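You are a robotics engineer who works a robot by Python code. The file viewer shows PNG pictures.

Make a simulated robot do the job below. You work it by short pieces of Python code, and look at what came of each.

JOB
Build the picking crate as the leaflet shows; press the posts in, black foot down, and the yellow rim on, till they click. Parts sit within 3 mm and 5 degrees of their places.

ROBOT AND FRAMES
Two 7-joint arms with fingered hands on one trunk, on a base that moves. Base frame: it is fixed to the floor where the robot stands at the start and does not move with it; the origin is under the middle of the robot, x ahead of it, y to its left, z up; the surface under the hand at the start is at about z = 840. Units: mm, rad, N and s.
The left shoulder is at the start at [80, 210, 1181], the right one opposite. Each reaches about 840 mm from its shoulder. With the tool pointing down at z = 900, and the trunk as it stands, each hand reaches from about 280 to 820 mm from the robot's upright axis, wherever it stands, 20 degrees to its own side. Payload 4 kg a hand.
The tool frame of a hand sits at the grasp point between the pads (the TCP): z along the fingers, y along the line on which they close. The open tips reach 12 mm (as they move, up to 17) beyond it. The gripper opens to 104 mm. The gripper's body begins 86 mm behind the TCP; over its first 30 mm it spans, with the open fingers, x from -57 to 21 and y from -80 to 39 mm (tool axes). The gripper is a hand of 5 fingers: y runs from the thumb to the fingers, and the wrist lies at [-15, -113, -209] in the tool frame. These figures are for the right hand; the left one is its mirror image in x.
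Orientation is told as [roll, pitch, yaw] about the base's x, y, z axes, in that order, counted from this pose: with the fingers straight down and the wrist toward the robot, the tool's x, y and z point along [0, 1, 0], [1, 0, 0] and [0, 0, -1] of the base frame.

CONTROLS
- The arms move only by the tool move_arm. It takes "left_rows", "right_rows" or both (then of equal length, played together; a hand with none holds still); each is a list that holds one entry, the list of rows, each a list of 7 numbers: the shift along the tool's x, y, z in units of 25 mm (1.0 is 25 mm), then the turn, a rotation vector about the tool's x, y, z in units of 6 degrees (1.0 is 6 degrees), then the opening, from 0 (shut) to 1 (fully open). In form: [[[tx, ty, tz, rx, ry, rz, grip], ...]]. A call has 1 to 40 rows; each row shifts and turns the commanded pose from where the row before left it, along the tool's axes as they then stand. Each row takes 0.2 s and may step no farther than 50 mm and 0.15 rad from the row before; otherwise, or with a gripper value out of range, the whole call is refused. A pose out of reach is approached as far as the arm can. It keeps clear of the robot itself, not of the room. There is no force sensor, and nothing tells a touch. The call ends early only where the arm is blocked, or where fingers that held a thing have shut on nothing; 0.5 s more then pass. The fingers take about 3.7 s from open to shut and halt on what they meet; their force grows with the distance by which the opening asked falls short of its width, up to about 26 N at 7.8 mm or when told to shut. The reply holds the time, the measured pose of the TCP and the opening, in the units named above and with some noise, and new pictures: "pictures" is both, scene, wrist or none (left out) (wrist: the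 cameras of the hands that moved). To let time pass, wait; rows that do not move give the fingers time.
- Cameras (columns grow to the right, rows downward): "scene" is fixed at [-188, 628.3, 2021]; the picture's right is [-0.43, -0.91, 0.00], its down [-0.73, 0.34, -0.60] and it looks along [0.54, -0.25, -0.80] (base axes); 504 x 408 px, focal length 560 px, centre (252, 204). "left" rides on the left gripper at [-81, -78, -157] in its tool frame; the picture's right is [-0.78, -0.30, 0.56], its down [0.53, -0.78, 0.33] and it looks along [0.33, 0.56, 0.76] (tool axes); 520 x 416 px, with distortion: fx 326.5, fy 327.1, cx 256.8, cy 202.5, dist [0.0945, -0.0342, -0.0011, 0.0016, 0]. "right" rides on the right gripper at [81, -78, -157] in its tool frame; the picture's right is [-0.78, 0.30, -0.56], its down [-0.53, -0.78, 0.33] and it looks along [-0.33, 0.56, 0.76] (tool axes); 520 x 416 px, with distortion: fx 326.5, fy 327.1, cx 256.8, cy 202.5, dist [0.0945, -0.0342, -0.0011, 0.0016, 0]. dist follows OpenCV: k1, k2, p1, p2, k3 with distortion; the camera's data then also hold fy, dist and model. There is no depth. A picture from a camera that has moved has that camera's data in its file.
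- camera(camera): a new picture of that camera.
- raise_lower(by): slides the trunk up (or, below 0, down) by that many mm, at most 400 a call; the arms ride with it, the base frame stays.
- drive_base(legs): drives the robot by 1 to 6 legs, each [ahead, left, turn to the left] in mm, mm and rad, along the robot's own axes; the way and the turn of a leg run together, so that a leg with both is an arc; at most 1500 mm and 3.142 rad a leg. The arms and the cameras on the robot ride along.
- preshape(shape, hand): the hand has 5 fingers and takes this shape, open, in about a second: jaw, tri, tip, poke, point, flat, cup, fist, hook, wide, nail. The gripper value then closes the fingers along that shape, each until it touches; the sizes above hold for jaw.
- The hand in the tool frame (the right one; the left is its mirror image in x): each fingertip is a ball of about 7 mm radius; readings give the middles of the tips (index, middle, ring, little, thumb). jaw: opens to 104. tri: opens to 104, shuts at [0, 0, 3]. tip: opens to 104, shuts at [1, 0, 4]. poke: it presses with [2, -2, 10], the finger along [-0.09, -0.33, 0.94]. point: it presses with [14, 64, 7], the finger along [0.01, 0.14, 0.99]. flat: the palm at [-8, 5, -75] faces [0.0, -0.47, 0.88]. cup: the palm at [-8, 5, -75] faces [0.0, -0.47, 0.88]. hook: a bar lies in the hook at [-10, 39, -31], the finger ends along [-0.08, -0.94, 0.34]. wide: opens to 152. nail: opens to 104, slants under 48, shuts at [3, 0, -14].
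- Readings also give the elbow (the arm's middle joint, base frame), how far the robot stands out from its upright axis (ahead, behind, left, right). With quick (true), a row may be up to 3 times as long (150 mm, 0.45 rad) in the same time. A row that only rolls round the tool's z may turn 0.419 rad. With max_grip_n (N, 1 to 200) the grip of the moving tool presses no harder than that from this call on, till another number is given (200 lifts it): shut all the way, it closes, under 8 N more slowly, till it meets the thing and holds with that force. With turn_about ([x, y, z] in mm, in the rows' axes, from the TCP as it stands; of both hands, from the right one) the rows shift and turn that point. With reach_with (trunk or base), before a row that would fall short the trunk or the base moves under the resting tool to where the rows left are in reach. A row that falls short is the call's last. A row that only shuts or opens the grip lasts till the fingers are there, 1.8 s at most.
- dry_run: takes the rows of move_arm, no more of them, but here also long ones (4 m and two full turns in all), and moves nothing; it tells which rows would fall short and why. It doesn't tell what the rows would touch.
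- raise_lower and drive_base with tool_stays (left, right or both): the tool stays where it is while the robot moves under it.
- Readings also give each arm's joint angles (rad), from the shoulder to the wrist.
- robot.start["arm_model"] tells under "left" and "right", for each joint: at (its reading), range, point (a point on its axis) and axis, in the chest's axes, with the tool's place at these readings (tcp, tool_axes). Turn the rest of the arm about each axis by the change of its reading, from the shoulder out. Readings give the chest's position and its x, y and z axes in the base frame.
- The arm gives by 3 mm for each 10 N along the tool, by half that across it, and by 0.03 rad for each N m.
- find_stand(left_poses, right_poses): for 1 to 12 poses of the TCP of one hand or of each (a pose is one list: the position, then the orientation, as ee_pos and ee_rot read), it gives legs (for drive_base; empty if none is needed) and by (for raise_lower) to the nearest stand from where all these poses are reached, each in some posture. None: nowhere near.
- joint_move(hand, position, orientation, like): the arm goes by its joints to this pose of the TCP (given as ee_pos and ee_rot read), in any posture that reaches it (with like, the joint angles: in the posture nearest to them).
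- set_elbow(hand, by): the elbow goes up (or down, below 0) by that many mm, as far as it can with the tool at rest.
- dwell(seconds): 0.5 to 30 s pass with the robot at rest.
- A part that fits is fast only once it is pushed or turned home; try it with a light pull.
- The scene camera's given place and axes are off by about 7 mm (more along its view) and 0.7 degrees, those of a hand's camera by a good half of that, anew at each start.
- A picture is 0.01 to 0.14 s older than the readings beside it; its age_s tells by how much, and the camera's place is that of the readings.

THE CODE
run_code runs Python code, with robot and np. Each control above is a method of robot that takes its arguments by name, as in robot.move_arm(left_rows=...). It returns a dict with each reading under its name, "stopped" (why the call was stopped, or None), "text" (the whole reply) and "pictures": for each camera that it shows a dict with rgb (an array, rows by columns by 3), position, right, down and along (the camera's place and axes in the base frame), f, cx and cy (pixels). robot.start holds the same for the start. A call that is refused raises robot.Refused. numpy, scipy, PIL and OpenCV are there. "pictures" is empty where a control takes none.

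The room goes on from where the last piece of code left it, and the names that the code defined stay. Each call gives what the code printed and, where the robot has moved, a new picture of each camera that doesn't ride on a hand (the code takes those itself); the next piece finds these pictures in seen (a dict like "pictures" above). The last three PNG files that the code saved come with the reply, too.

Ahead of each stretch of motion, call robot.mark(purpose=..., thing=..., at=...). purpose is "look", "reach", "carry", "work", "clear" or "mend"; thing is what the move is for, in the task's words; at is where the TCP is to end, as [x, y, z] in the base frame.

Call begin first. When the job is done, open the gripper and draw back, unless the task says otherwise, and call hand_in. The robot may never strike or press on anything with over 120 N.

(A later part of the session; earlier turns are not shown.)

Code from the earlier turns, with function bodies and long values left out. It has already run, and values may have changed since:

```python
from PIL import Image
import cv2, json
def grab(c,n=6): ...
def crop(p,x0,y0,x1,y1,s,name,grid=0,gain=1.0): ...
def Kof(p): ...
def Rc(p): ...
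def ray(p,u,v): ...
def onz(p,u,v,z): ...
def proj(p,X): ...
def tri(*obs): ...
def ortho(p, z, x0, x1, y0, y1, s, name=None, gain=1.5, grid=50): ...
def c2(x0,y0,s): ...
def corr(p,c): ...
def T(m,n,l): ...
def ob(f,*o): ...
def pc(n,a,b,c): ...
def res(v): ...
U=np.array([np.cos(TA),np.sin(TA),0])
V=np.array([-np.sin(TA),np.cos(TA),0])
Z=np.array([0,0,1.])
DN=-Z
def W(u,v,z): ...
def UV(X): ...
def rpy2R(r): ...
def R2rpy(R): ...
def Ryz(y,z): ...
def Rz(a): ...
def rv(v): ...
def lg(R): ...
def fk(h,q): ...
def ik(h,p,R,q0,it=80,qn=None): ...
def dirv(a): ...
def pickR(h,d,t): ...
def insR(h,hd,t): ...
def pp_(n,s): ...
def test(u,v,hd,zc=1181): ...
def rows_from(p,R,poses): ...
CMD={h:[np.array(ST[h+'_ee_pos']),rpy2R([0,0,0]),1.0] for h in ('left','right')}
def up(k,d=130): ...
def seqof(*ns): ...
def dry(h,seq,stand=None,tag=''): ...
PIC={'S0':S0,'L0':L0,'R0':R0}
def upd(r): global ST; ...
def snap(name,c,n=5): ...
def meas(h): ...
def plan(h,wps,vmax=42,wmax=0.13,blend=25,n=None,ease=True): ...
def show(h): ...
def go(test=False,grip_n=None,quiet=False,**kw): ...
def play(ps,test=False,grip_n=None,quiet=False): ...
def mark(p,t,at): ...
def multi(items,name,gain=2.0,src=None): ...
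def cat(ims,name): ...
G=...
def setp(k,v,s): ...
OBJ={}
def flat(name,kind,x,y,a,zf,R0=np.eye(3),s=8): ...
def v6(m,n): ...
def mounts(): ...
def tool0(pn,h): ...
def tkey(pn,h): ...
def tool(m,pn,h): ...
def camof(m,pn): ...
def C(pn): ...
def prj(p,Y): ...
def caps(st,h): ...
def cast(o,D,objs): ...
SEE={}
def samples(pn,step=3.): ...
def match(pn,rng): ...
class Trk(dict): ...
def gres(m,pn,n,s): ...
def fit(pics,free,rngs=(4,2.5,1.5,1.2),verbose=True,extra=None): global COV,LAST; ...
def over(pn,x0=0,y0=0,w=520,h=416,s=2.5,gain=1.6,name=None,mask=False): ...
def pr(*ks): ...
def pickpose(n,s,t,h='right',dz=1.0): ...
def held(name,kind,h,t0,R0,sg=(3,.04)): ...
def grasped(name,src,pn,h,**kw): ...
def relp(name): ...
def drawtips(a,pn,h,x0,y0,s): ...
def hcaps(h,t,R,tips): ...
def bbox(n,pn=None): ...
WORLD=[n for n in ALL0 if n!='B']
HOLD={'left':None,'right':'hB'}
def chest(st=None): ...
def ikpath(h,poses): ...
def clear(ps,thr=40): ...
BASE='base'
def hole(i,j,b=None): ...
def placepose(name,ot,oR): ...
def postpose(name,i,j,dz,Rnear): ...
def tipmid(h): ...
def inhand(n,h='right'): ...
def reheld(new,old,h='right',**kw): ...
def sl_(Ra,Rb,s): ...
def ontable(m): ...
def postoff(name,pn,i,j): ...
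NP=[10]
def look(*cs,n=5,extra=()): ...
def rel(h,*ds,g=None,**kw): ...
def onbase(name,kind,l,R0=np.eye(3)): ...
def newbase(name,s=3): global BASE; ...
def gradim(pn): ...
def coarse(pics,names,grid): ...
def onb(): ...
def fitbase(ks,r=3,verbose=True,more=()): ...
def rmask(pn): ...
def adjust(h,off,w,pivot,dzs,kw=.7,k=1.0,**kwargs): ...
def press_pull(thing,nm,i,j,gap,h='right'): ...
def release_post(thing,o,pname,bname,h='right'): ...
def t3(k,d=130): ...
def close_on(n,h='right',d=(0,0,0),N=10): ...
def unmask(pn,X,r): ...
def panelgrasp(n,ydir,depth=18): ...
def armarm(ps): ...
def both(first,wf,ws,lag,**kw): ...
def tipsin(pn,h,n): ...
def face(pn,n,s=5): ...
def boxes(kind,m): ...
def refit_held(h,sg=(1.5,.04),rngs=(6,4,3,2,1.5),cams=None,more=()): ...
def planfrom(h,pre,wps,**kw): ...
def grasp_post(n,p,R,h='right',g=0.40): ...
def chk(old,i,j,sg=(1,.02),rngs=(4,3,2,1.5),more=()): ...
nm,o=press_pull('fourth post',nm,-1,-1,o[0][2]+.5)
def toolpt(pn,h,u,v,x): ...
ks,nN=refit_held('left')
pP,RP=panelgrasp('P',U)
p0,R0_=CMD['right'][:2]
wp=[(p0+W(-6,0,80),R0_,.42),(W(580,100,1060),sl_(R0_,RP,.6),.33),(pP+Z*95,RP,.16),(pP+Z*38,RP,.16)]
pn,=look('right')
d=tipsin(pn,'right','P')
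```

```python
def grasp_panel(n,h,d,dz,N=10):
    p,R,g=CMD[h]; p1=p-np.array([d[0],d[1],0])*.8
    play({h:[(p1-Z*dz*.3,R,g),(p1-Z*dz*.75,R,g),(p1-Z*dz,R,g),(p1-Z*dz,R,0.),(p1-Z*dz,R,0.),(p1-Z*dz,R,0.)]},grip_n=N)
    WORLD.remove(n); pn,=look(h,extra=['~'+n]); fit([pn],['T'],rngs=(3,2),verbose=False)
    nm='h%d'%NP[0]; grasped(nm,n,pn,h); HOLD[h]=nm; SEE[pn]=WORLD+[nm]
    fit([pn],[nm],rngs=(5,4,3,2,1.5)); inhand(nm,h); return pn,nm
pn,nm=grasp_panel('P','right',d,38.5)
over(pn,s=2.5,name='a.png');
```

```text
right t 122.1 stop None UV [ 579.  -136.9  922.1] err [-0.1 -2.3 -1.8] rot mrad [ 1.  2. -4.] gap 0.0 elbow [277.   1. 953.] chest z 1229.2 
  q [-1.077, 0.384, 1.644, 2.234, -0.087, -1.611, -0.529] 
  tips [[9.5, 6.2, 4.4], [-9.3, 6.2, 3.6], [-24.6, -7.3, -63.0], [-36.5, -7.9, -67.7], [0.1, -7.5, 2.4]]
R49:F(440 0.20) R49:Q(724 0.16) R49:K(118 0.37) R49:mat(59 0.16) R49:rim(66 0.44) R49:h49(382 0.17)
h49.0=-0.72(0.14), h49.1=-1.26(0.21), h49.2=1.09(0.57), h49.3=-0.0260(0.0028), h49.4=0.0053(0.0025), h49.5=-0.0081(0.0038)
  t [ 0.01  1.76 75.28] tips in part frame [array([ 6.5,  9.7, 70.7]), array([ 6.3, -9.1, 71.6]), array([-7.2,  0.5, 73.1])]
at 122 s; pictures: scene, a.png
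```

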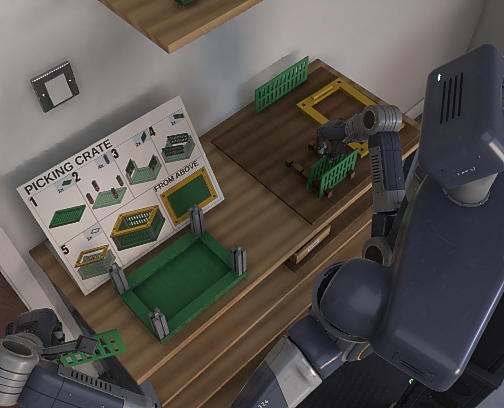

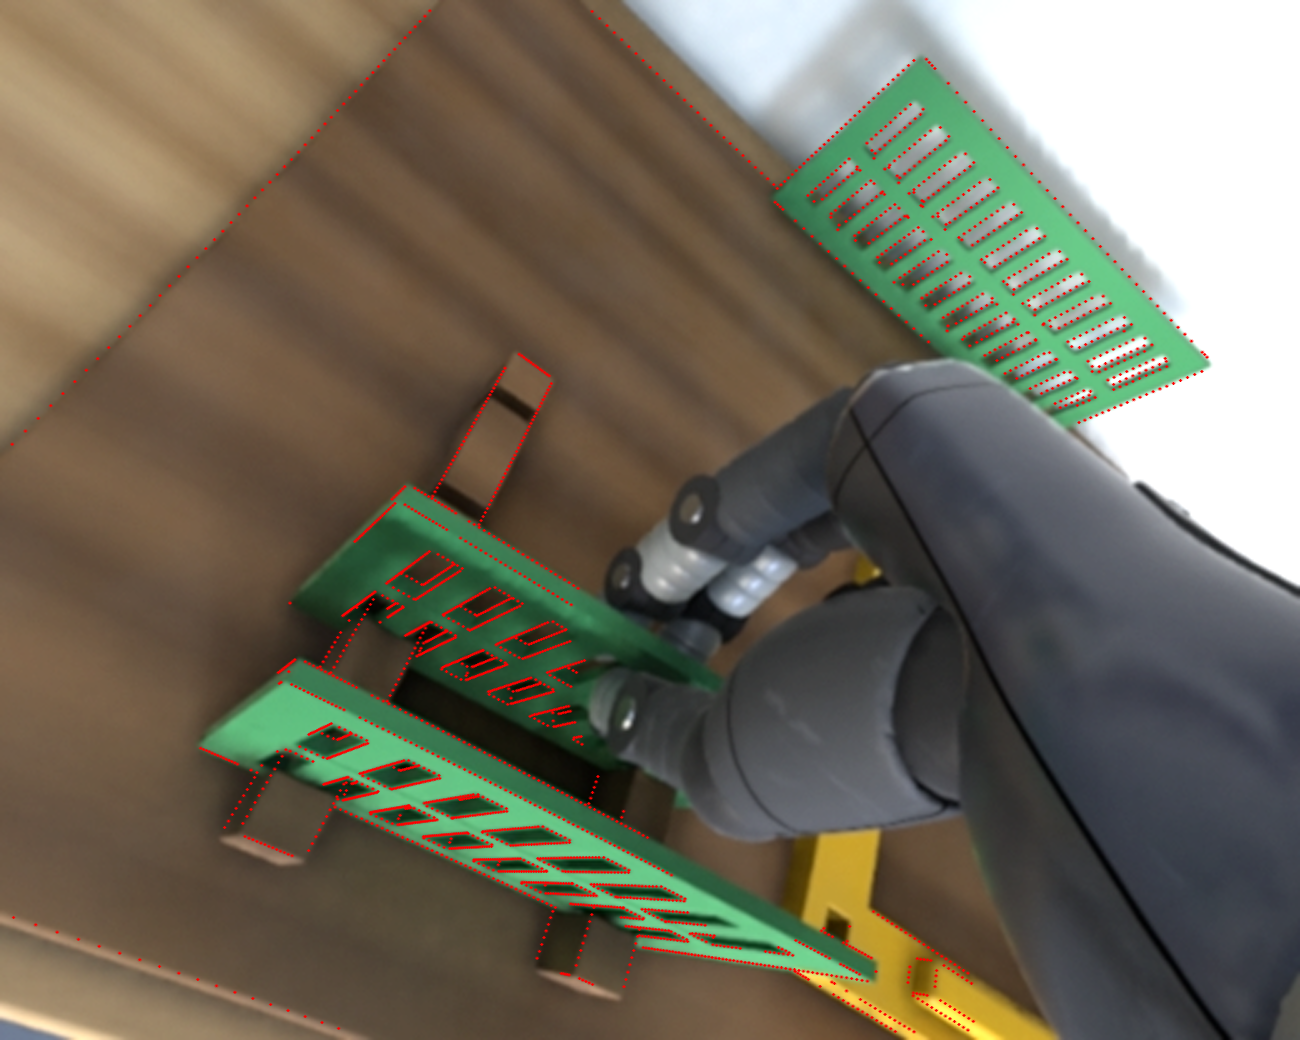

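```python
def slot(side):
    t,R=OBJ[BASE][1](G,None)
    l,Q={'L':((0,G['ha'],0),Rz(np.pi/2)),'R':((0,-G['ha'],0),Rz(np.pi/2)),'F':((G['hb'],0,0),np.eye(3)),'N':((-G['hb'],0,0),np.eye(3))}[side]
    return t+R@np.array(l),R@Q
def panelpose(name,side,dz,Rnear):
    t,R=slot(side); a,b=relp(name); oR=min([R,R@Rz(np.pi)],key=lambda Q:np.linalg.norm(lg(Q@b.T@Rnear.T)))
    return placepose(name,t+Z*dz,oR)
RS=Ryz(V,DN)
mark('carry','first short panel',panelpose(nm,'R',0,RS)[0])
rel('right',(0,0,6),(0,0,14),(0,0,15))
ks,nm=refit_held('right'); over(ks[0],s=2,name='a.png')
p0=CMD['right'][0]
for side in 'LR':
    pH,RH=panelpose(nm,side,106,RS); print(UV(pH))
    wp=[(p0+W(15,15,75),RP),(W(600,60,1070),sl_(RP,RH,.5)),(pH+Z*30,RH),(pH,RH)]
    ps=go(right=wp+[(pH-Z*107,RH)],test=True); clear(ps,50)
ps=go(right=wp,test=True); clear(ps,50)
```

```text
right t 123.2 stop None UV [ 577.6 -135.4  959.3] err [-1.5 -0.7  0.4] rot mrad [ 1.  2. -4.] gap 0.0 elbow [315.   6. 962.] chest z 1229.2 
  q [-0.815, 0.471, 1.37, 2.283, -0.178, -1.768, -0.572] 
  tips [[9.4, 4.7, 4.9], [-8.5, 6.6, 4.9], [-24.6, -5.1, -64.4], [-37.0, -5.1, -70.3], [-0.9, -8.4, 2.7]]
R50:F(315 0.19) R50:Q(587 0.13) R50:K(95 0.30) R50:mat(75 0.24) R50:rim(94 0.47) R50:h50r(350 0.30)
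h50r.0=-0.63(0.19), h50r.1=-0.41(0.23), h50r.2=-1.53(0.66), h50r.3=0.0129(0.0035), h50r.4=-0.0294(0.0033), h50r.5=-0.0347(0.0044)
  t [-2.79  0.42 73.73] tips in part frame [array([ 5.8, 10.2, 69. ]), array([ 6.9, -7.7, 68.6]), array([-7.7,  0.5, 71.2])]
[ 595.94  460.23 1037.3 ]
23 rows: every row is in reach
right clearance {'table*': (16.5, 'held', 23.0), 'Q': (31.4, 'thumb', 0.3), 'Q*': (34.3, 'held', 0.3), 'K*': (19.9, 'held', 0.3), 'mat*': (41.1, 'held', 0.3), 'pNR*': (37.5, 'held', 12.3), 'pFR*': (37.9, 'held', 14.0), 'shelf': (36.6, 'wrist', 16.7), 'pNL*': (0.0, 'held', 19.7), 'pFL*': (0.0, 'held', 19.7), 'base5*': (0.0, 'held', 23.0), 'pFL': (14.4, 'fing3', 23.0), 'pNL': (45.7, 'fing0', 21.7), 'leaflet*': (48.5, 'held', 23.0)} 
  end q [-0.84  1.33  0.89  0.26 -0.4  -1.05 -0.82] elbow [ 395.  138. 1148.]
[ 594.11  230.34 1037.3 ]
19 rows: every row is in reach
right clearance {'table*': (16.5, 'held', 19.0), 'Q': (31.5, 'thumb', 0.3), 'Q*': (34.3, 'held', 0.3), 'K*': (19.9, 'held', 0.3), 'mat*': (41.1, 'held', 0.3), 'shelf': (34.2, 'wrist', 14.0), 'pNR*': (0.0, 'held', 15.7), 'pFR*': (0.0, 'held', 15.7), 'base5*': (0.0, 'held', 19.0), 'pFR': (14.4, 'fing3', 19.0), 'pNR': (45.7, 'fing0', 17.7)} 
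  end q [-1.06  0.98  1.16  1.41 -0.27 -1.73 -1.33] elbow [ 319.  121. 1056.]
16 rows: every row is in reach
right clearance {'Q': (31.6, 'thumb', 0.3), 'Q*': (34.3, 'held', 0.3), 'K*': (20.1, 'held', 0.3), 'mat*': (41.3, 'held', 0.3), 'shelf': (34.3, 'wrist', 14.0), 'pNR*': (6.0, 'held', 16.0), 'pFR*': (6.0, 'held', 16.0)} 
  end q [-1.01  1.19  1.02  1.46 -0.39 -1.94 -1.25] elbow [ 343.  145. 1108.]
at 123 s; pictures: scene, a.png
```

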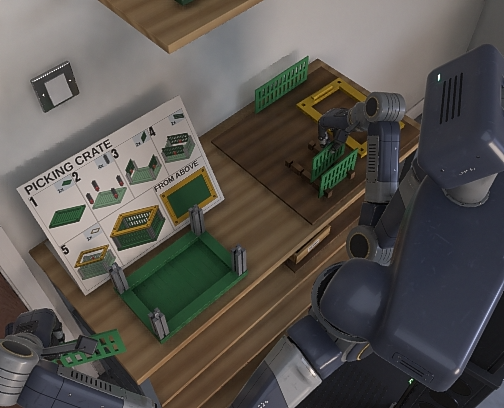

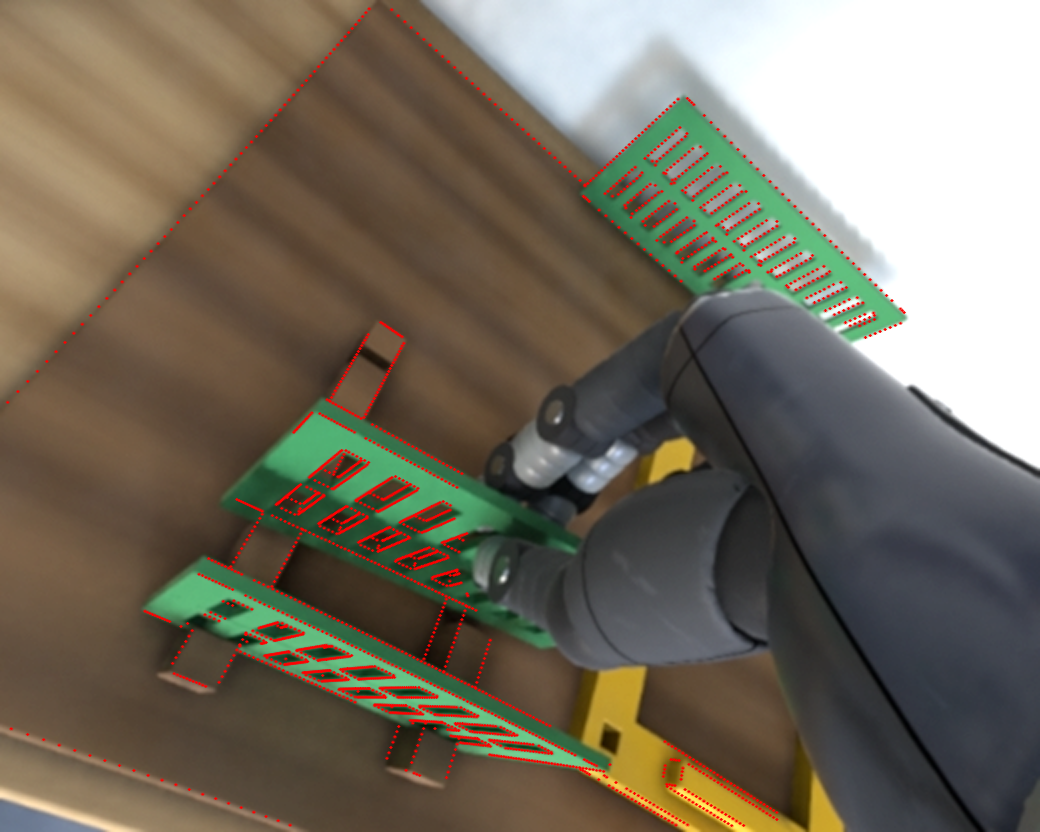

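```python
_rmask0=rmask
def rmask(pn):
    p=PIC[pn]
    if 'mask' in p: return p['mask']
    mk=_rmask0(pn); h=p['cam']
    if h!='scene' and p['st'][h+'_finger_gap']<3 and p['st'][h+'_shape']=='tri':
        P=np.array([(225,285),(232,296),(245,306),(262,313),(274,322),(282,334),(298,341),(325,340),(380,333),(380,412),(225,412)],float)
        if h=='left': P=P*[-1,1]+[519,-11]; P[:,0]=np.maximum(P[:,0],150)
        cv2.fillPoly(mk,[P.astype(np.int32)],0)
    return mk
def fit_held(pn,n2,wide=True,more=()):
    if wide: print(coarse([pn],[n2],{n2+'.3':np.linspace(-.15,.15,21),n2+'.5':np.linspace(-.06,.06,9),n2+'.4':np.linspace(-.03,.03,5)}))
    fit([pn],['T',n2,*more],rngs=(3,2.5,2,1.5,1.2))
def refit_held(h,sg=(1.,.06),cams=None,more=(),wide=True):
    ks=look(*(cams or (h,)),n=7); n2='h%d%s'%(NP[0],h[0]); old=HOLD[h]; reheld(n2,old,h,sg=sg)
    for k in ks: SEE[k]=[n2 if n==old else ('~'+n if n in HOLD.values() else n) for n in SEE[k]]
    fit_held(ks[0],n2,wide,more); inhand(n2,h); return ks,n2
HOLD['right']='h49'
ks,nm=refit_held('right'); over(ks[0],90,170,230,180,5,name='a.png');
```

```text
(np.float64(1573.7563689202439), (np.float64(0.06), np.float64(-0.06), np.float64(0.0)))
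R51:F(308 0.18) R51:Q(598 0.13) R51:K(98 0.28) R51:mat(71 0.24) R51:rim(104 0.33) R51:h51r(526 0.15)
h51r.0=-0.30(0.10), h51r.1=-0.02(0.15), h51r.2=-0.03(0.35), h51r.3=0.0591(0.0016), h51r.4=0.0025(0.0020), h51r.5=-0.0589(0.0019)
  t [-0.13 -2.71 75.22] tips in part frame [array([ 5.9,  9.6, 70.5]), array([ 6.5, -8.4, 70.6]), array([-8. ,  0.3, 72.3])]
at 123 s; pictures: a.png
```

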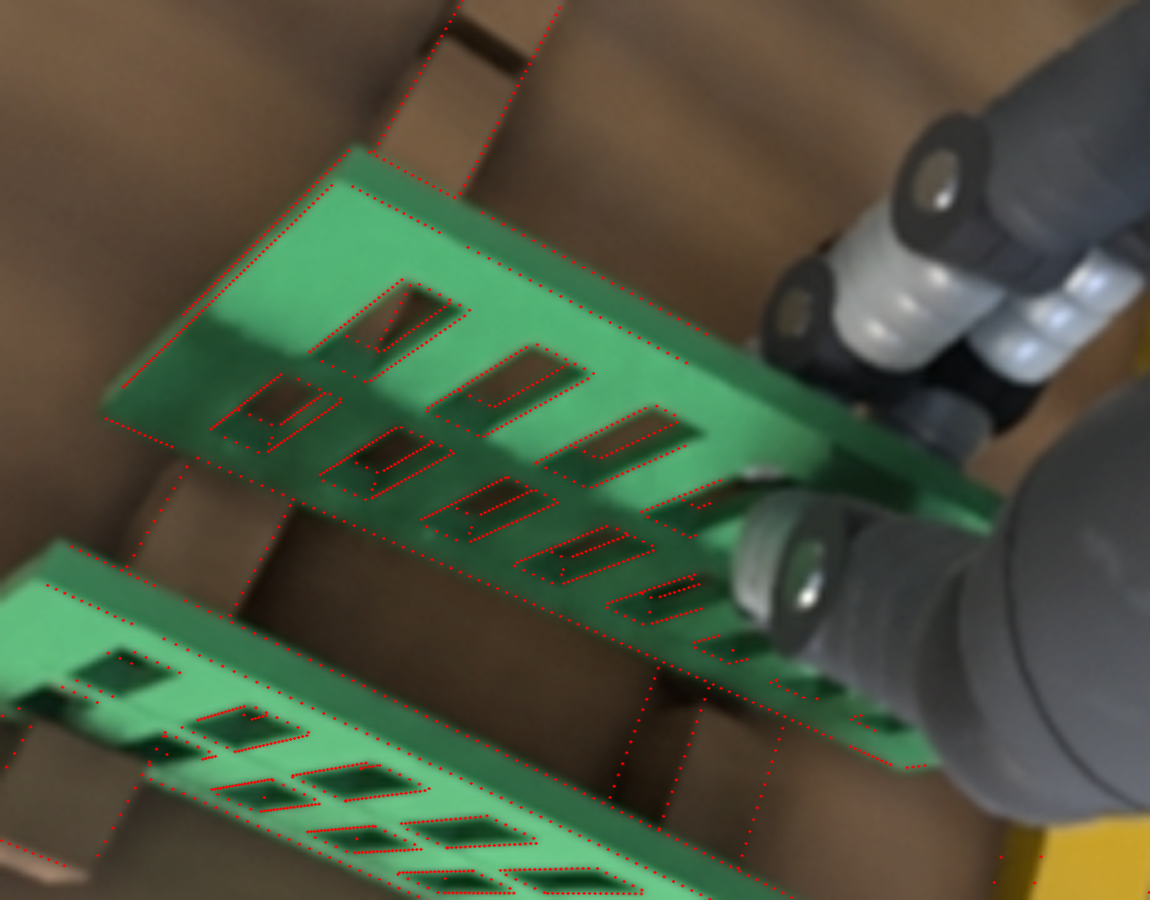

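```python
def paneloff(name,pn,side):
    t,R=OBJ[name][1](G,pn); st,sR=slot(side); L=G['LL'] if OBJ[name][0]=='long' else G['SL']
    w=min([lg(R@Q.T) for Q in(sR,sR@Rz(np.pi))],key=np.linalg.norm); s=np.sign(R[:,1]@sR[:,1]); Rb=OBJ[BASE][1](G,None)[1]
    e=[Rb.T@((t+k*s*L*R[:,1])-(st+k*L*sR[:,1])) for k in(1,-1)]
    print('centre',Rb.T@(t-st),'| end',{'L':'near','R':'near'}.get(side,'left'),e[0],'| other end',e[1],'| rot',Rb.T@w*1000); return t-st,w
pH,RH=panelpose(nm,'L',108,RS); print(UV(pH))
wp=[(p0+W(15,15,70),RP),(W(600,90,1068),sl_(RP,RH,.5)),(pH+Z*28-V*20,RH),(pH,RH)]
ps=go(right=wp+[(pH-Z*109,RH)],test=True)
ps=go(right=wp,test=True); clear(ps,50); armarm({'right':ps['right'],'left':[tuple(CMD['left'])]*len(ps['right'])})
```

```text
[ 596.29  459.85 1040.79]
21 rows: every row is in reach
19 rows: every row is in reach
right clearance {'table*': (49.3, 'held', 0.3), 'Q': (31.4, 'thumb', 0.3), 'Q*': (30.4, 'held', 0.3), 'K*': (19.1, 'held', 0.3), 'mat*': (40.6, 'held', 0.3), 'pNR*': (36.4, 'held', 11.7), 'pFR*': (35.1, 'held', 12.7), 'shelf': (42.9, 'wrist', 16.0), 'pFL*': (8.0, 'held', 19.0), 'pNL*': (8.0, 'held', 19.0)} 
  end q [-0.9   1.4   0.68  0.52 -0.25 -1.29 -0.74] elbow [ 383.  149. 1162.]
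arm-arm (np.float64(109.0), 19, 'held', 'held')
at 123 s; pictures: scene
```

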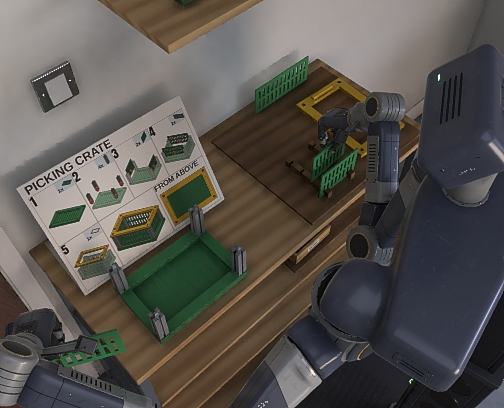

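```python
mark('carry','first short panel',pH-Z*108)
play(ps)
ks,nm=refit_held('right',cams=('right','left','scene')); o=paneloff(nm,ks[0],'L')
fit(ks[:2],['T',nm],rngs=(3,2,1.5,1.2)); o=paneloff(nm,ks[0],'L')
over(ks[0],80,160,240,200,5,name='a.png'); over(ks[1],290,0,230,200,5,name='b.png');
```

```text
right t 127.8 stop None UV [ 595.3  459.3 1042.3] err [-1.  -0.5  1.5] rot mrad [ 5.  1. -1.] gap 0.0 elbow [ 358.  166. 1189.] chest z 1230.4 
  q [-1.005, 1.45, 1.065, 0.614, -0.574, -1.283, -0.866] 
  tips [[9.4, 4.7, 4.9], [-8.5, 6.6, 4.9], [-25.1, -4.0, -65.5], [-37.0, -5.1, -70.3], [0.0, -7.7, 3.4]]
(np.float64(1996.9025254134756), (np.float64(0.0), np.float64(0.0), np.float64(0.0)))
R52:base5(138 0.14) R52:pFL(203 0.19) R52:pNL(71 0.17) R52:h52r(496 0.13)
h52r.0=0.21(0.07), h52r.1=-0.08(0.13), h52r.2=-0.17(0.30), h52r.3=0.0053(0.0012), h52r.4=0.0011(0.0016), h52r.5=-0.0018(0.0014)
  t [ 0.16 -3.18 75.03] tips in part frame [array([ 6. ,  9.4, 70.3]), array([ 6.6, -8.6, 70.5]), array([-7.1,  0.9, 71.4])]
centre [ -1.57  -0.34 109.19] | end near [ -1.57  -0.42 109.4 ] | other end [ -1.57  -0.26 108.97] | rot [-1.36  3.19  1.17]
R52:base5(138 0.14) R52:pFL(203 0.20) R52:pNL(71 0.15) R52:h52r(494 0.13) L52:base5(112 0.17) L52:pFL(147 0.13) L52:pNL(200 0.10) L52:h52r(364 0.17)
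centre [ -1.6   -0.44 109.4 ] | end near [ -1.6   -0.49 109.59] | other end [ -1.6   -0.38 109.22] | rot [-0.62  2.74  0.83]
at 128 s; pictures: scene, a.png, b.png
```

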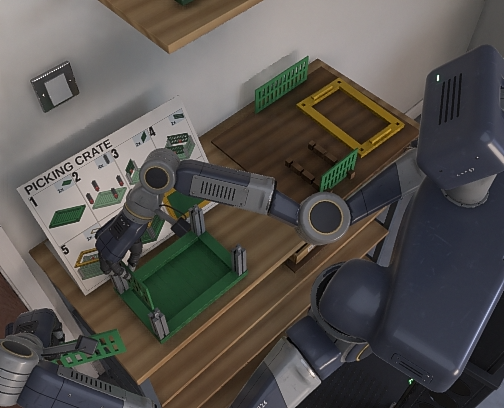

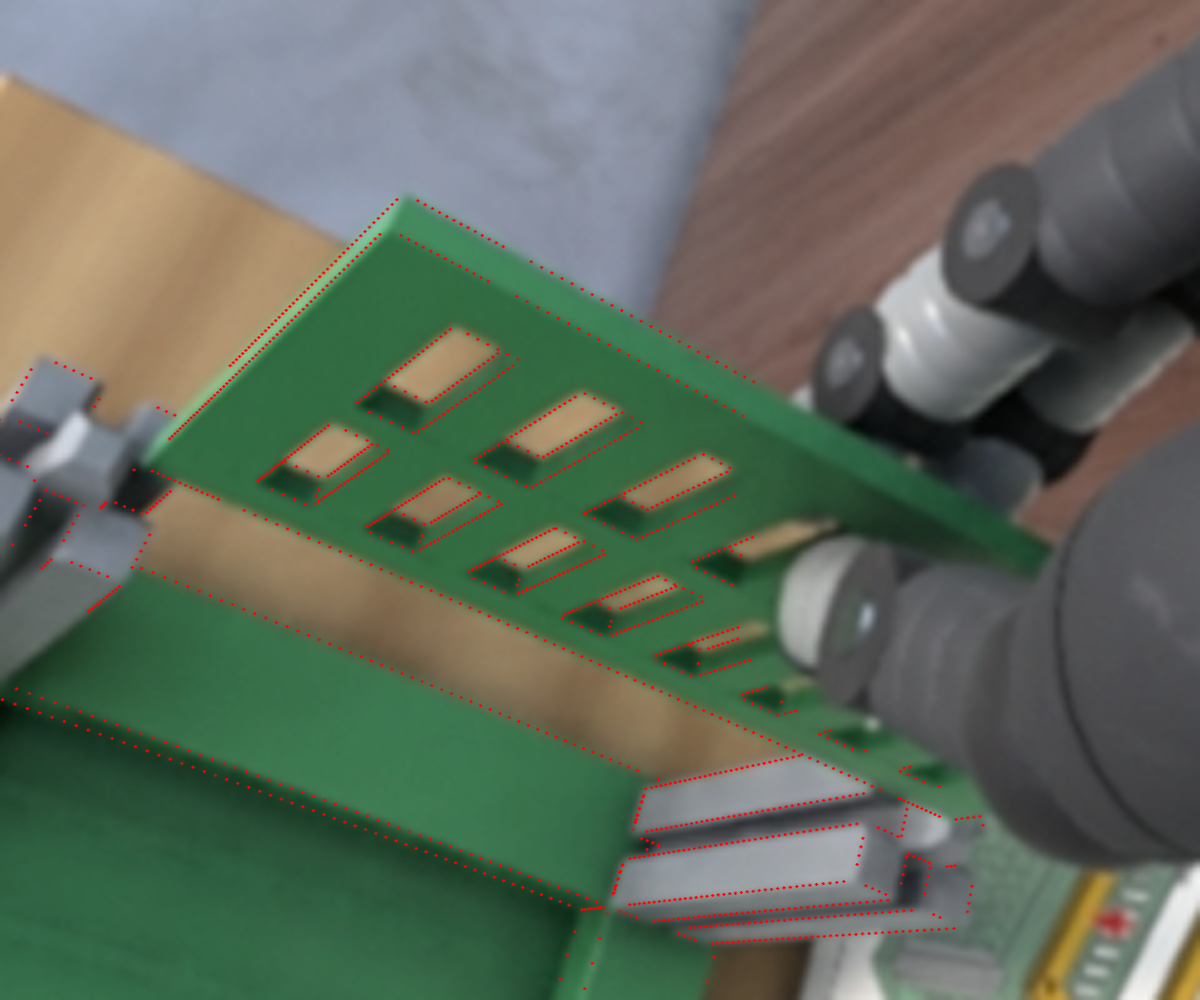

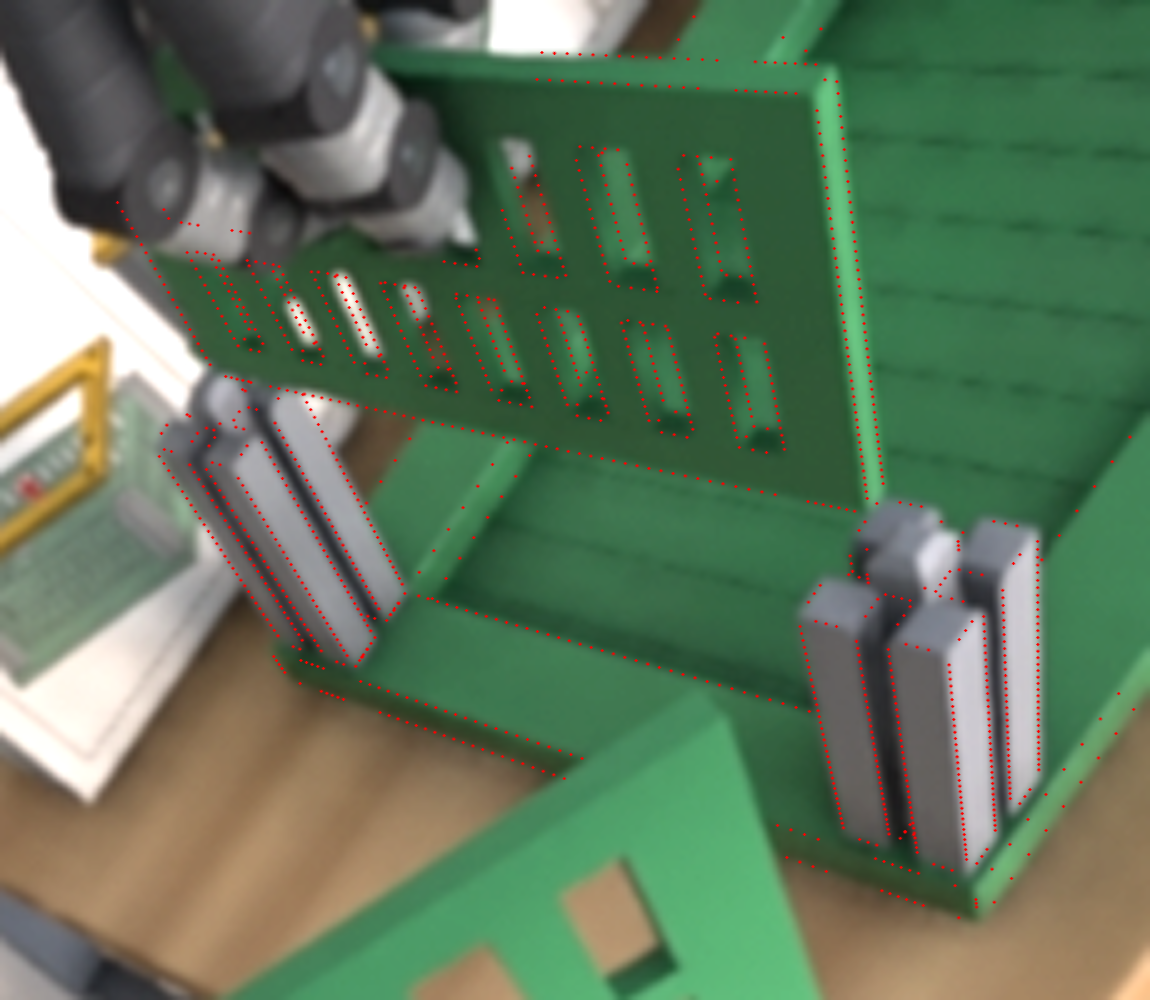

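```python
def pcheck(h,side,two=False,wide=False,more=()):
    ks,nm=refit_held(h,sg=(.7,.04),cams=(h,'left' if h=='right' else 'right') if two else (h,),wide=wide,more=more)
    if two: fit(ks,['T',nm,*more],rngs=(2,1.5,1.2))
    return ks,nm,paneloff(nm,ks[0],side)
adjust('right',o[0],o[1],slot('L')[0]+o[0],[-5,-7,-4],kw=0)
ks,nm,o=pcheck('right','L',True)
over(ks[0],80,200,220,160,5,name='a.png');
```

```text
right t 129.5 stop None UV [ 596.2  459.9 1025.8] err [-1.7 -0.4  1. ] rot mrad [ 5.  1. -1.] gap 0.0 elbow [ 355.  165. 1177.] chest z 1230.4 
  q [-1.005, 1.424, 1.068, 0.613, -0.56, -1.258, -0.876] 
  tips [[9.4, 4.7, 4.9], [-8.5, 6.6, 4.9], [-25.1, -4.0, -65.5], [-37.0, -5.1, -70.3], [0.0, -7.7, 3.4]]
R53:base5(147 0.13) R53:pFL(203 0.19) R53:pNL(98 0.20) R53:h53r(491 0.13)
h53r.0=-0.03(0.07), h53r.1=0.06(0.12), h53r.2=0.10(0.29), h53r.3=0.0004(0.0012), h53r.4=0.0007(0.0016), h53r.5=-0.0006(0.0015)
  t [ 0.19 -3.19 74.97] tips in part frame [array([ 6. ,  9.4, 70.2]), array([ 6.6, -8.6, 70.5]), array([-7.1,  0.9, 71.4])]
R53:base5(146 0.13) R53:pFL(203 0.20) R53:pNL(96 0.17) R53:h53r(492 0.14) L53:base5(116 0.17) L53:pFL(142 0.15) L53:pNL(195 0.09) L53:h53r(355 0.16)
centre [-0.95 -0.31 93.87] | end near [-0.95 -0.39 94.05] | other end [-0.95 -0.23 93.68] | rot [0.19 2.66 1.11]
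at 130 s; pictures: scene, a.png
```

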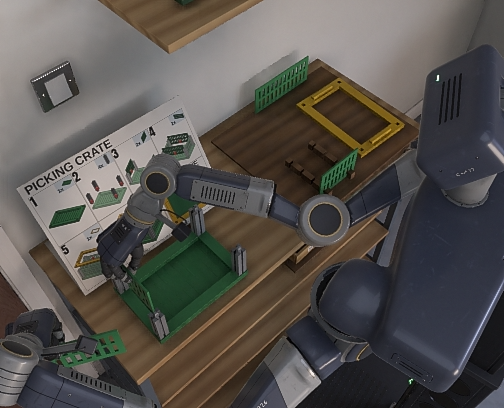

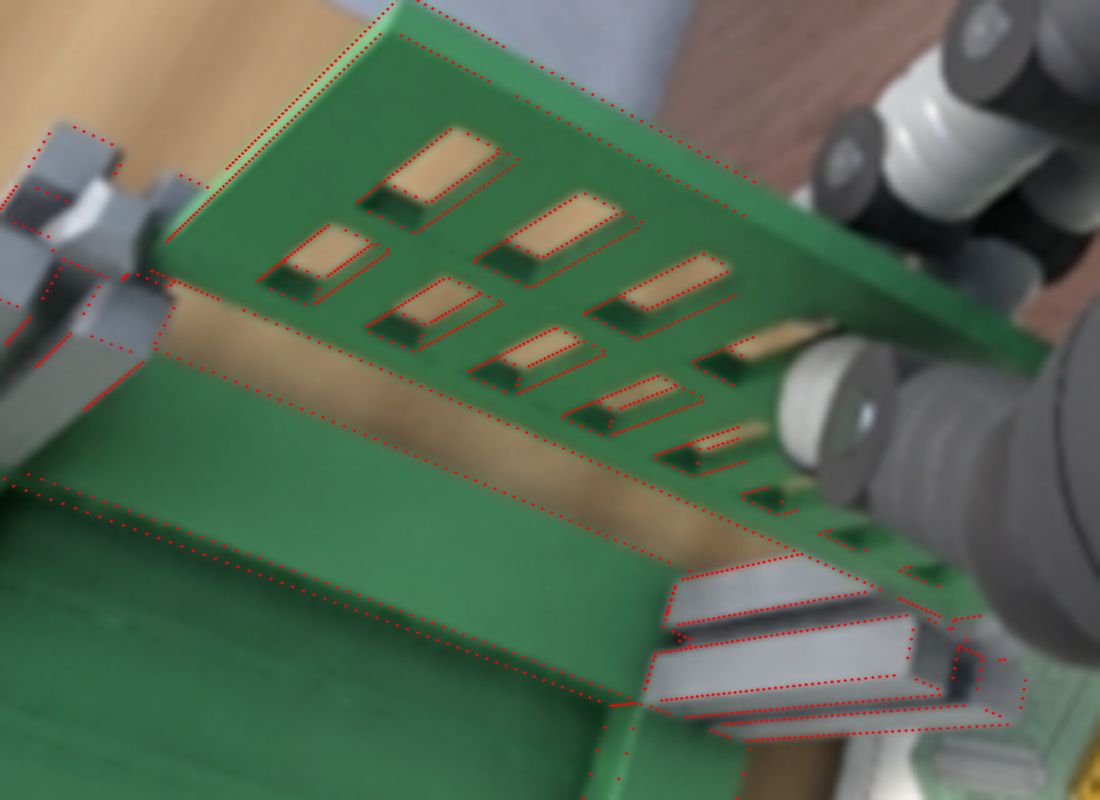

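```python
adjust('right',o[0],o[1],slot('L')[0]+o[0],[-1.5,-2.5,-3],kw=0,k=.8)
ks,nm,o=pcheck('right','L',True)
over(ks[0],80,200,220,160,5,name='a.png');
```

```text
right t 130.4 stop None UV [ 596.9  460.6 1019.5] err [-1.7  0.1  1.7] rot mrad [5. 1. 1.] gap 0.0 elbow [ 354.  165. 1176.] chest z 1230.4 
  q [-1.0, 1.414, 1.068, 0.6, -0.555, -1.244, -0.878] 
  tips [[9.4, 4.7, 4.9], [-8.5, 6.6, 4.9], [-25.1, -4.0, -65.5], [-37.0, -5.1, -70.3], [0.0, -7.7, 3.4]]
R54:base5(153 0.13) R54:pFL(205 0.22) R54:pNL(105 0.11) R54:h54r(489 0.14)
h54r.0=-0.03(0.07), h54r.1=0.07(0.12), h54r.2=0.16(0.29), h54r.3=0.0008(0.0012), h54r.4=-0.0001(0.0016), h54r.5=0.0000(0.0015)
  t [ 0.19 -3.24 74.88] tips in part frame [array([ 6.1,  9.3, 70.2]), array([ 6.6, -8.6, 70.4]), array([-7. ,  0.9, 71.3])]
R54:base5(153 0.14) R54:pFL(205 0.22) R54:pNL(106 0.12) R54:h54r(488 0.14) L54:base5(115 0.16) L54:pFL(137 0.18) L54:pNL(197 0.09) L54:h54r(331 0.15)
centre [-0.16  0.46 86.97] | end near [-0.16  0.36 87.14] | other end [-0.16  0.56 86.8 ] | rot [-0.27  2.5   1.46]
at 130 s; pictures: scene, a.png
```

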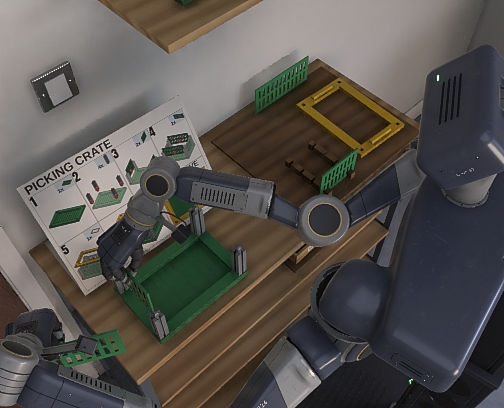

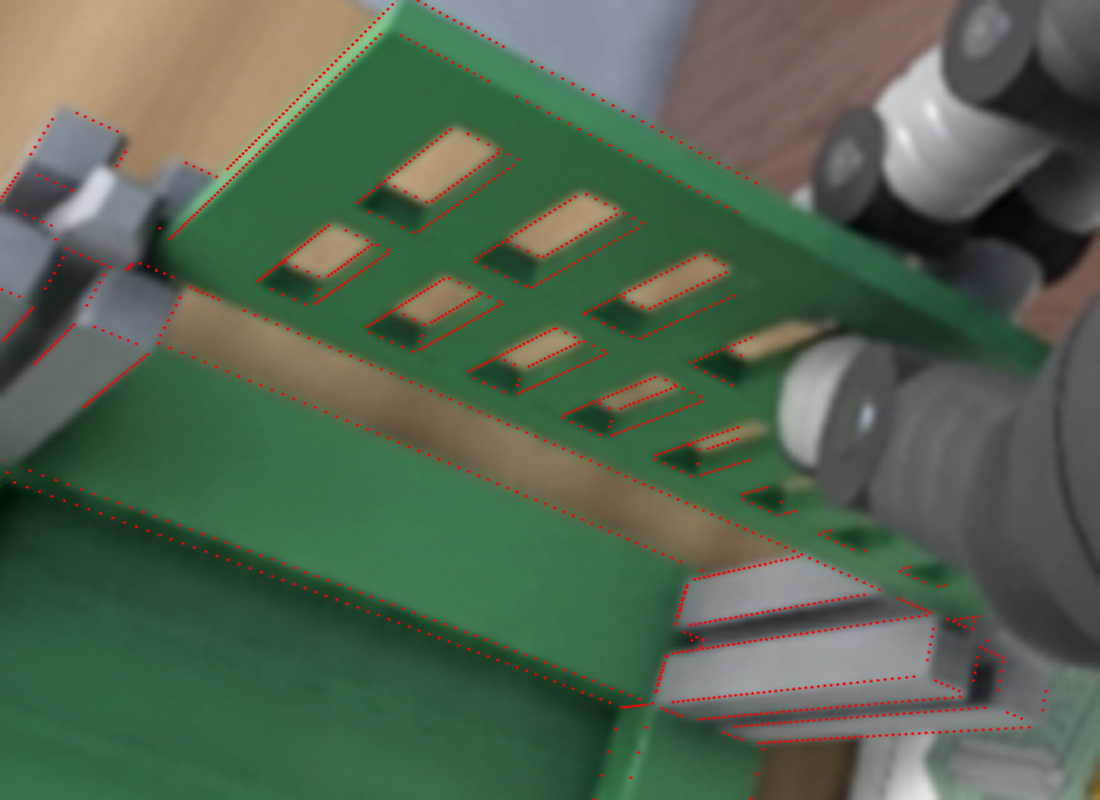

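```python
adjust('right',o[0],o[1],slot('L')[0]+o[0],[-7,-13,-15,-15,-15,-12,-7,-3.4],kw=0,k=.6)
newbase('base6',1.5)
ks,nm,o=pcheck('right','L',True,more=(BASE,)); pr('base5',BASE)
over(ks[0],60,150,260,210,4,name='a.png'); over(ks[1],290,0,230,200,4,name='b.png');
```

```text
right t 132.5 stop None UV [597.7 459.6 931.9] err [-1.  -0.6  1.5] rot mrad [ 8.  1. -3.] gap 0.0 elbow [ 358.  157. 1136.] chest z 1229.9 
  q [-0.976, 1.29, 1.122, 0.524, -0.513, -1.079, -0.942] 
  tips [[9.2, 5.0, 3.8], [-8.5, 6.6, 4.9], [-25.1, -4.0, -65.5], [-37.0, -5.1, -70.3], [0.0, -7.7, 3.4]]
R55:base6(144 0.28) R55:pFL(79 0.24) R55:pNL(289 0.10) R55:h55r(383 0.16)
h55r.0=0.02(0.14), h55r.1=-0.04(0.20), h55r.2=-0.44(0.46), h55r.3=0.0055(0.0023), h55r.4=-0.0027(0.0029), h55r.5=0.0001(0.0027)
  t [-0.06 -3.66 74.54] tips in part frame [array([ 6.3,  9.2, 71. ]), array([ 6.7, -8.6, 70. ]), array([-7. ,  0.9, 70.9])]
R55:base6(144 0.29) R55:pFL(78 0.23) R55:pNL(289 0.10) R55:h55r(382 0.15) L55:base6(71 0.26) L55:pFL(65 0.22) L55:pNL(199 0.08) L55:h55r(133 0.19)
centre [ 0.4  -0.58 -0.09] | end near [ 0.4  -0.68 -0.06] | other end [ 0.4  -0.48 -0.12] | rot [-5.36  0.43  1.44]
base5.x=454.77(0.00), base5.y=516.78(0.00), base5.a=0.3170(0.0000), base6.x=454.40(0.33), base6.y=516.97(0.30), base6.a=0.3151(0.0009)
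at 132 s; pictures: scene, a.png, b.png
```

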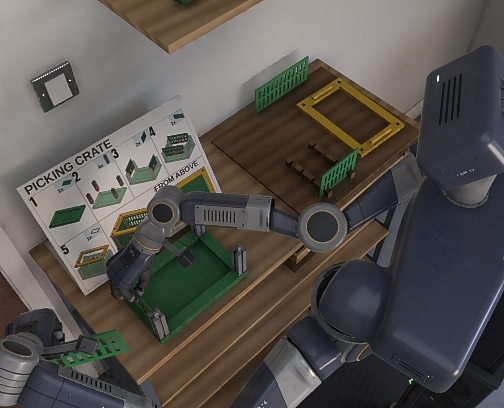

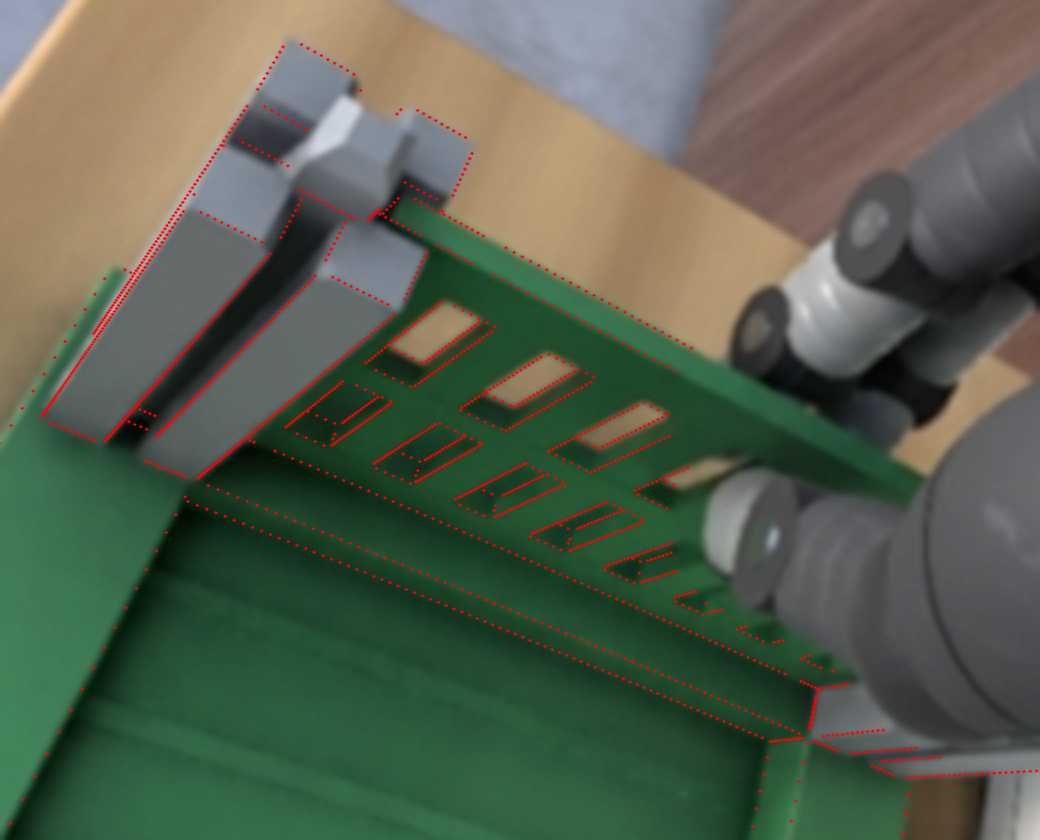

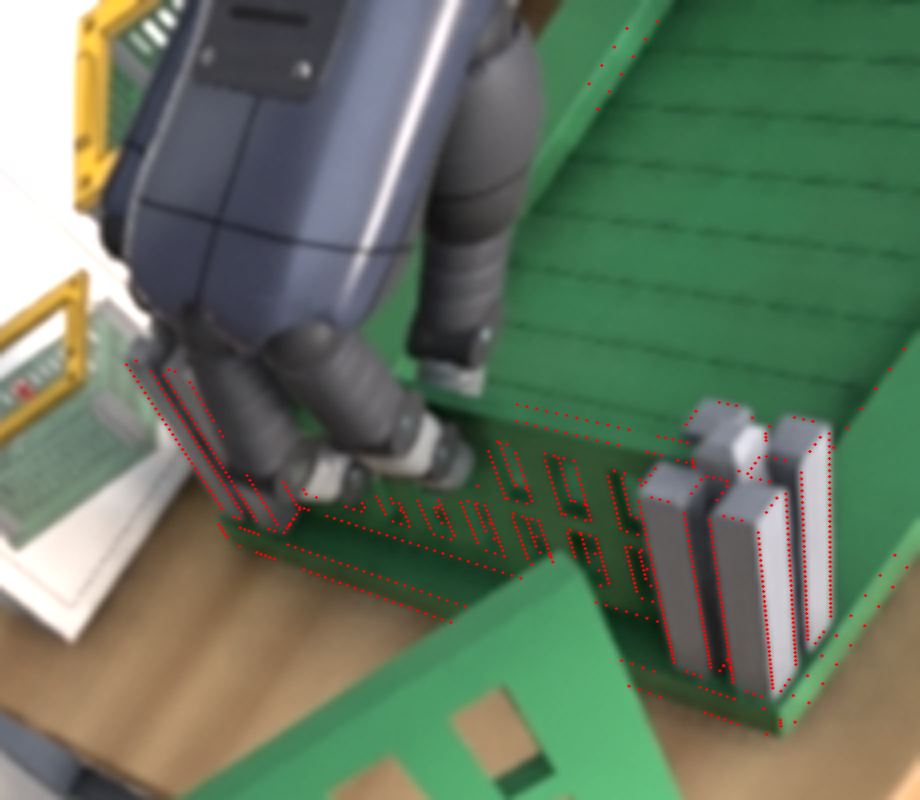

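```python
for nm_,k,l,Q in(('wL','short',lambda m:(0,m['ha'],0),Rz(np.pi/2)),('wR','short',lambda m:(0,-m['ha'],0),Rz(np.pi/2)),('wF','long',lambda m:(m['hb'],0,0),np.eye(3)),('wN','long',lambda m:(-m['hb'],0,0),np.eye(3))): onbase(nm_,k,l,Q)
mark('clear','first short panel',CMD['right'][0]+Z*70)
rel('right',(0,0,0),g=0.19); HOLD['right']=None; WORLD.append('wL')
ks,nN=refit_held('left')
pQ,RQ=panelgrasp('Q',U); p0,R0_=CMD['right'][:2]
wp=[(p0+W(0,-2,70),R0_),(W(590,250,1020),sl_(R0_,RQ,.35)),(pQ+W(5,30,90),RQ),(pQ+Z*38,RQ)]
ps=go(right=wp+[(pQ,RQ)],test=True); clear(ps,50)
ps=go(right=wp,test=True)
```

```text
right t 134.0 stop None UV [597.2 460.  931.1] err [-1.5 -0.3  0.7] rot mrad [6. 1. 1.] gap 19.4 elbow [ 358.  157. 1136.] chest z 1229.9 
  q [-0.976, 1.288, 1.122, 0.524, -0.513, -1.079, -0.942] 
  tips [[9.1, 16.6, 4.2], [-8.9, 17.5, 4.1], [-25.2, -6.1, -58.3], [-36.9, -7.0, -63.7], [-1.4, -17.8, 3.0]]
(np.float64(2905.8933489808273), (np.float64(-0.014999999999999986), np.float64(0.015), np.float64(-0.03)))
L56:base6(62 0.27) L56:pFL(43 0.17) L56:pNL(201 0.08) L56:wL(128 0.27) L56:h56l(757 0.15)
h56l.0=-0.45(0.04), h56l.1=0.19(0.06), h56l.2=0.47(0.14), h56l.3=-0.0134(0.0009), h56l.4=-0.0136(0.0010), h56l.5=0.0124(0.0005)
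  t [ 0.43 -2.26 76.94] tips in part frame [array([-6.1,  9.3, 72.6]), array([-5.6, -8.4, 73.4]), array([ 7.8,  0.1, 73.6])]
20 rows: every row is in reach
right clearance {'pFL': (16.7, 'fing3', 0.3), 'wL': (7.5, 'thumb', 0.3), 'Q': (6.9, 'thumb', 19.0)} 
  end q [-1.07  0.9   1.93  2.35 -0.28 -1.51 -1.07] elbow [ 316.  116. 1049.]
19 rows: every row is in reach
at 134 s; pictures: scene
```

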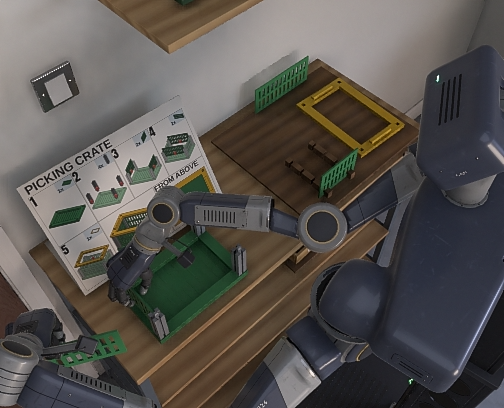

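```python
mark('reach','second short panel',pQ)
play(ps)
ks=look('right','left','scene'); pn=ks[0]; fit([pn],['T'],rngs=(4,3,2,1.5)); d=tipsin(pn,'right','Q'); print(UV(d))
fit(ks[1:],[BASE,'T'],rngs=(2,1.5,1.2)); pr(BASE)
assert abs(UV(d)[0])<2.5
pn,nm=grasp_panel('Q','right',d,d[2]-73)
over(pn,s=2,name='a.png');
```

```text
right t 138.8 stop None UV [ 537.5 -137.7  960.3] err [-1.8 -1.9 -2.1] rot mrad [-1. -2.  1.] gap 19.4 elbow [ 351.  115. 1059.] chest z 1230.5 
  q [-0.932, 0.953, 1.758, 2.416, -0.4, -1.66, -1.122] 
  tips [[9.1, 16.6, 4.2], [-8.9, 17.5, 4.1], [-25.1, -6.8, -55.8], [-35.9, -7.8, -61.6], [-1.4, -17.8, 3.0]]
R57:F(345 0.18) R57:Q(484 0.17) R57:K(161 0.22) R57:mat(54 0.22) R57:rim(75 0.44)
tips in Q [[14.7, 7.5, 107.4], [15.6, -10.5, 107.6], [-19.7, -3.0, 108.6]] mid [ -2.26  -2.25 108.07]
[ -2.26  -2.25 108.07]
L57:base6(110 0.14) L57:pFL(110 0.15) L57:pNL(198 0.08) L57:wL(305 0.31) L57:h56l(356 0.53) S57:F(207 0.28) S57:Q(18 0.46) S57:K(69 0.10) S57:mat(53 0.04) S57:rim(101 0.10) S57:base6(145 0.10) S57:pFL(47 0.32) S57:pFR(93 0.16) S57:pNL(84 0.20) S57:pNR(99 0.13) S57:wL(177 0.33) S57:h56l(23 0.63)
base6.x=454.67(0.16), base6.y=516.83(0.09), base6.a=0.3160(0.0007)
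right t 141.5 stop None UV [ 540.  -133.9  926.6] err [-1.   0.1 -0.7] rot mrad [-1. -2.  1.] gap 0.0 elbow [ 326.  125. 1059.] chest z 1230.5 
  q [-1.037, 0.929, 1.943, 2.36, -0.278, -1.52, -1.126] 
  tips [[8.5, 5.2, 5.7], [-7.8, 5.8, 2.6], [-24.0, -6.9, -62.3], [-36.4, -6.8, -67.9], [1.4, -9.1, 2.6]]
R58:F(391 0.18) R58:K(181 0.13) R58:mat(68 0.31) R58:rim(69 0.43) R58:h58(391 0.18)
h58.0=0.56(0.15), h58.1=-0.12(0.20), h58.2=0.94(0.53), h58.3=-0.0126(0.0023), h58.4=-0.0049(0.0021), h58.5=-0.0104(0.0025)
  t [-1.5  -0.3  78.06] tips in part frame [array([ 6.4,  9.7, 72.3]), array([ 6.9, -6.7, 75.4]), array([-7.9,  2.7, 75.6])]
at 142 s; pictures: scene, a.png
```

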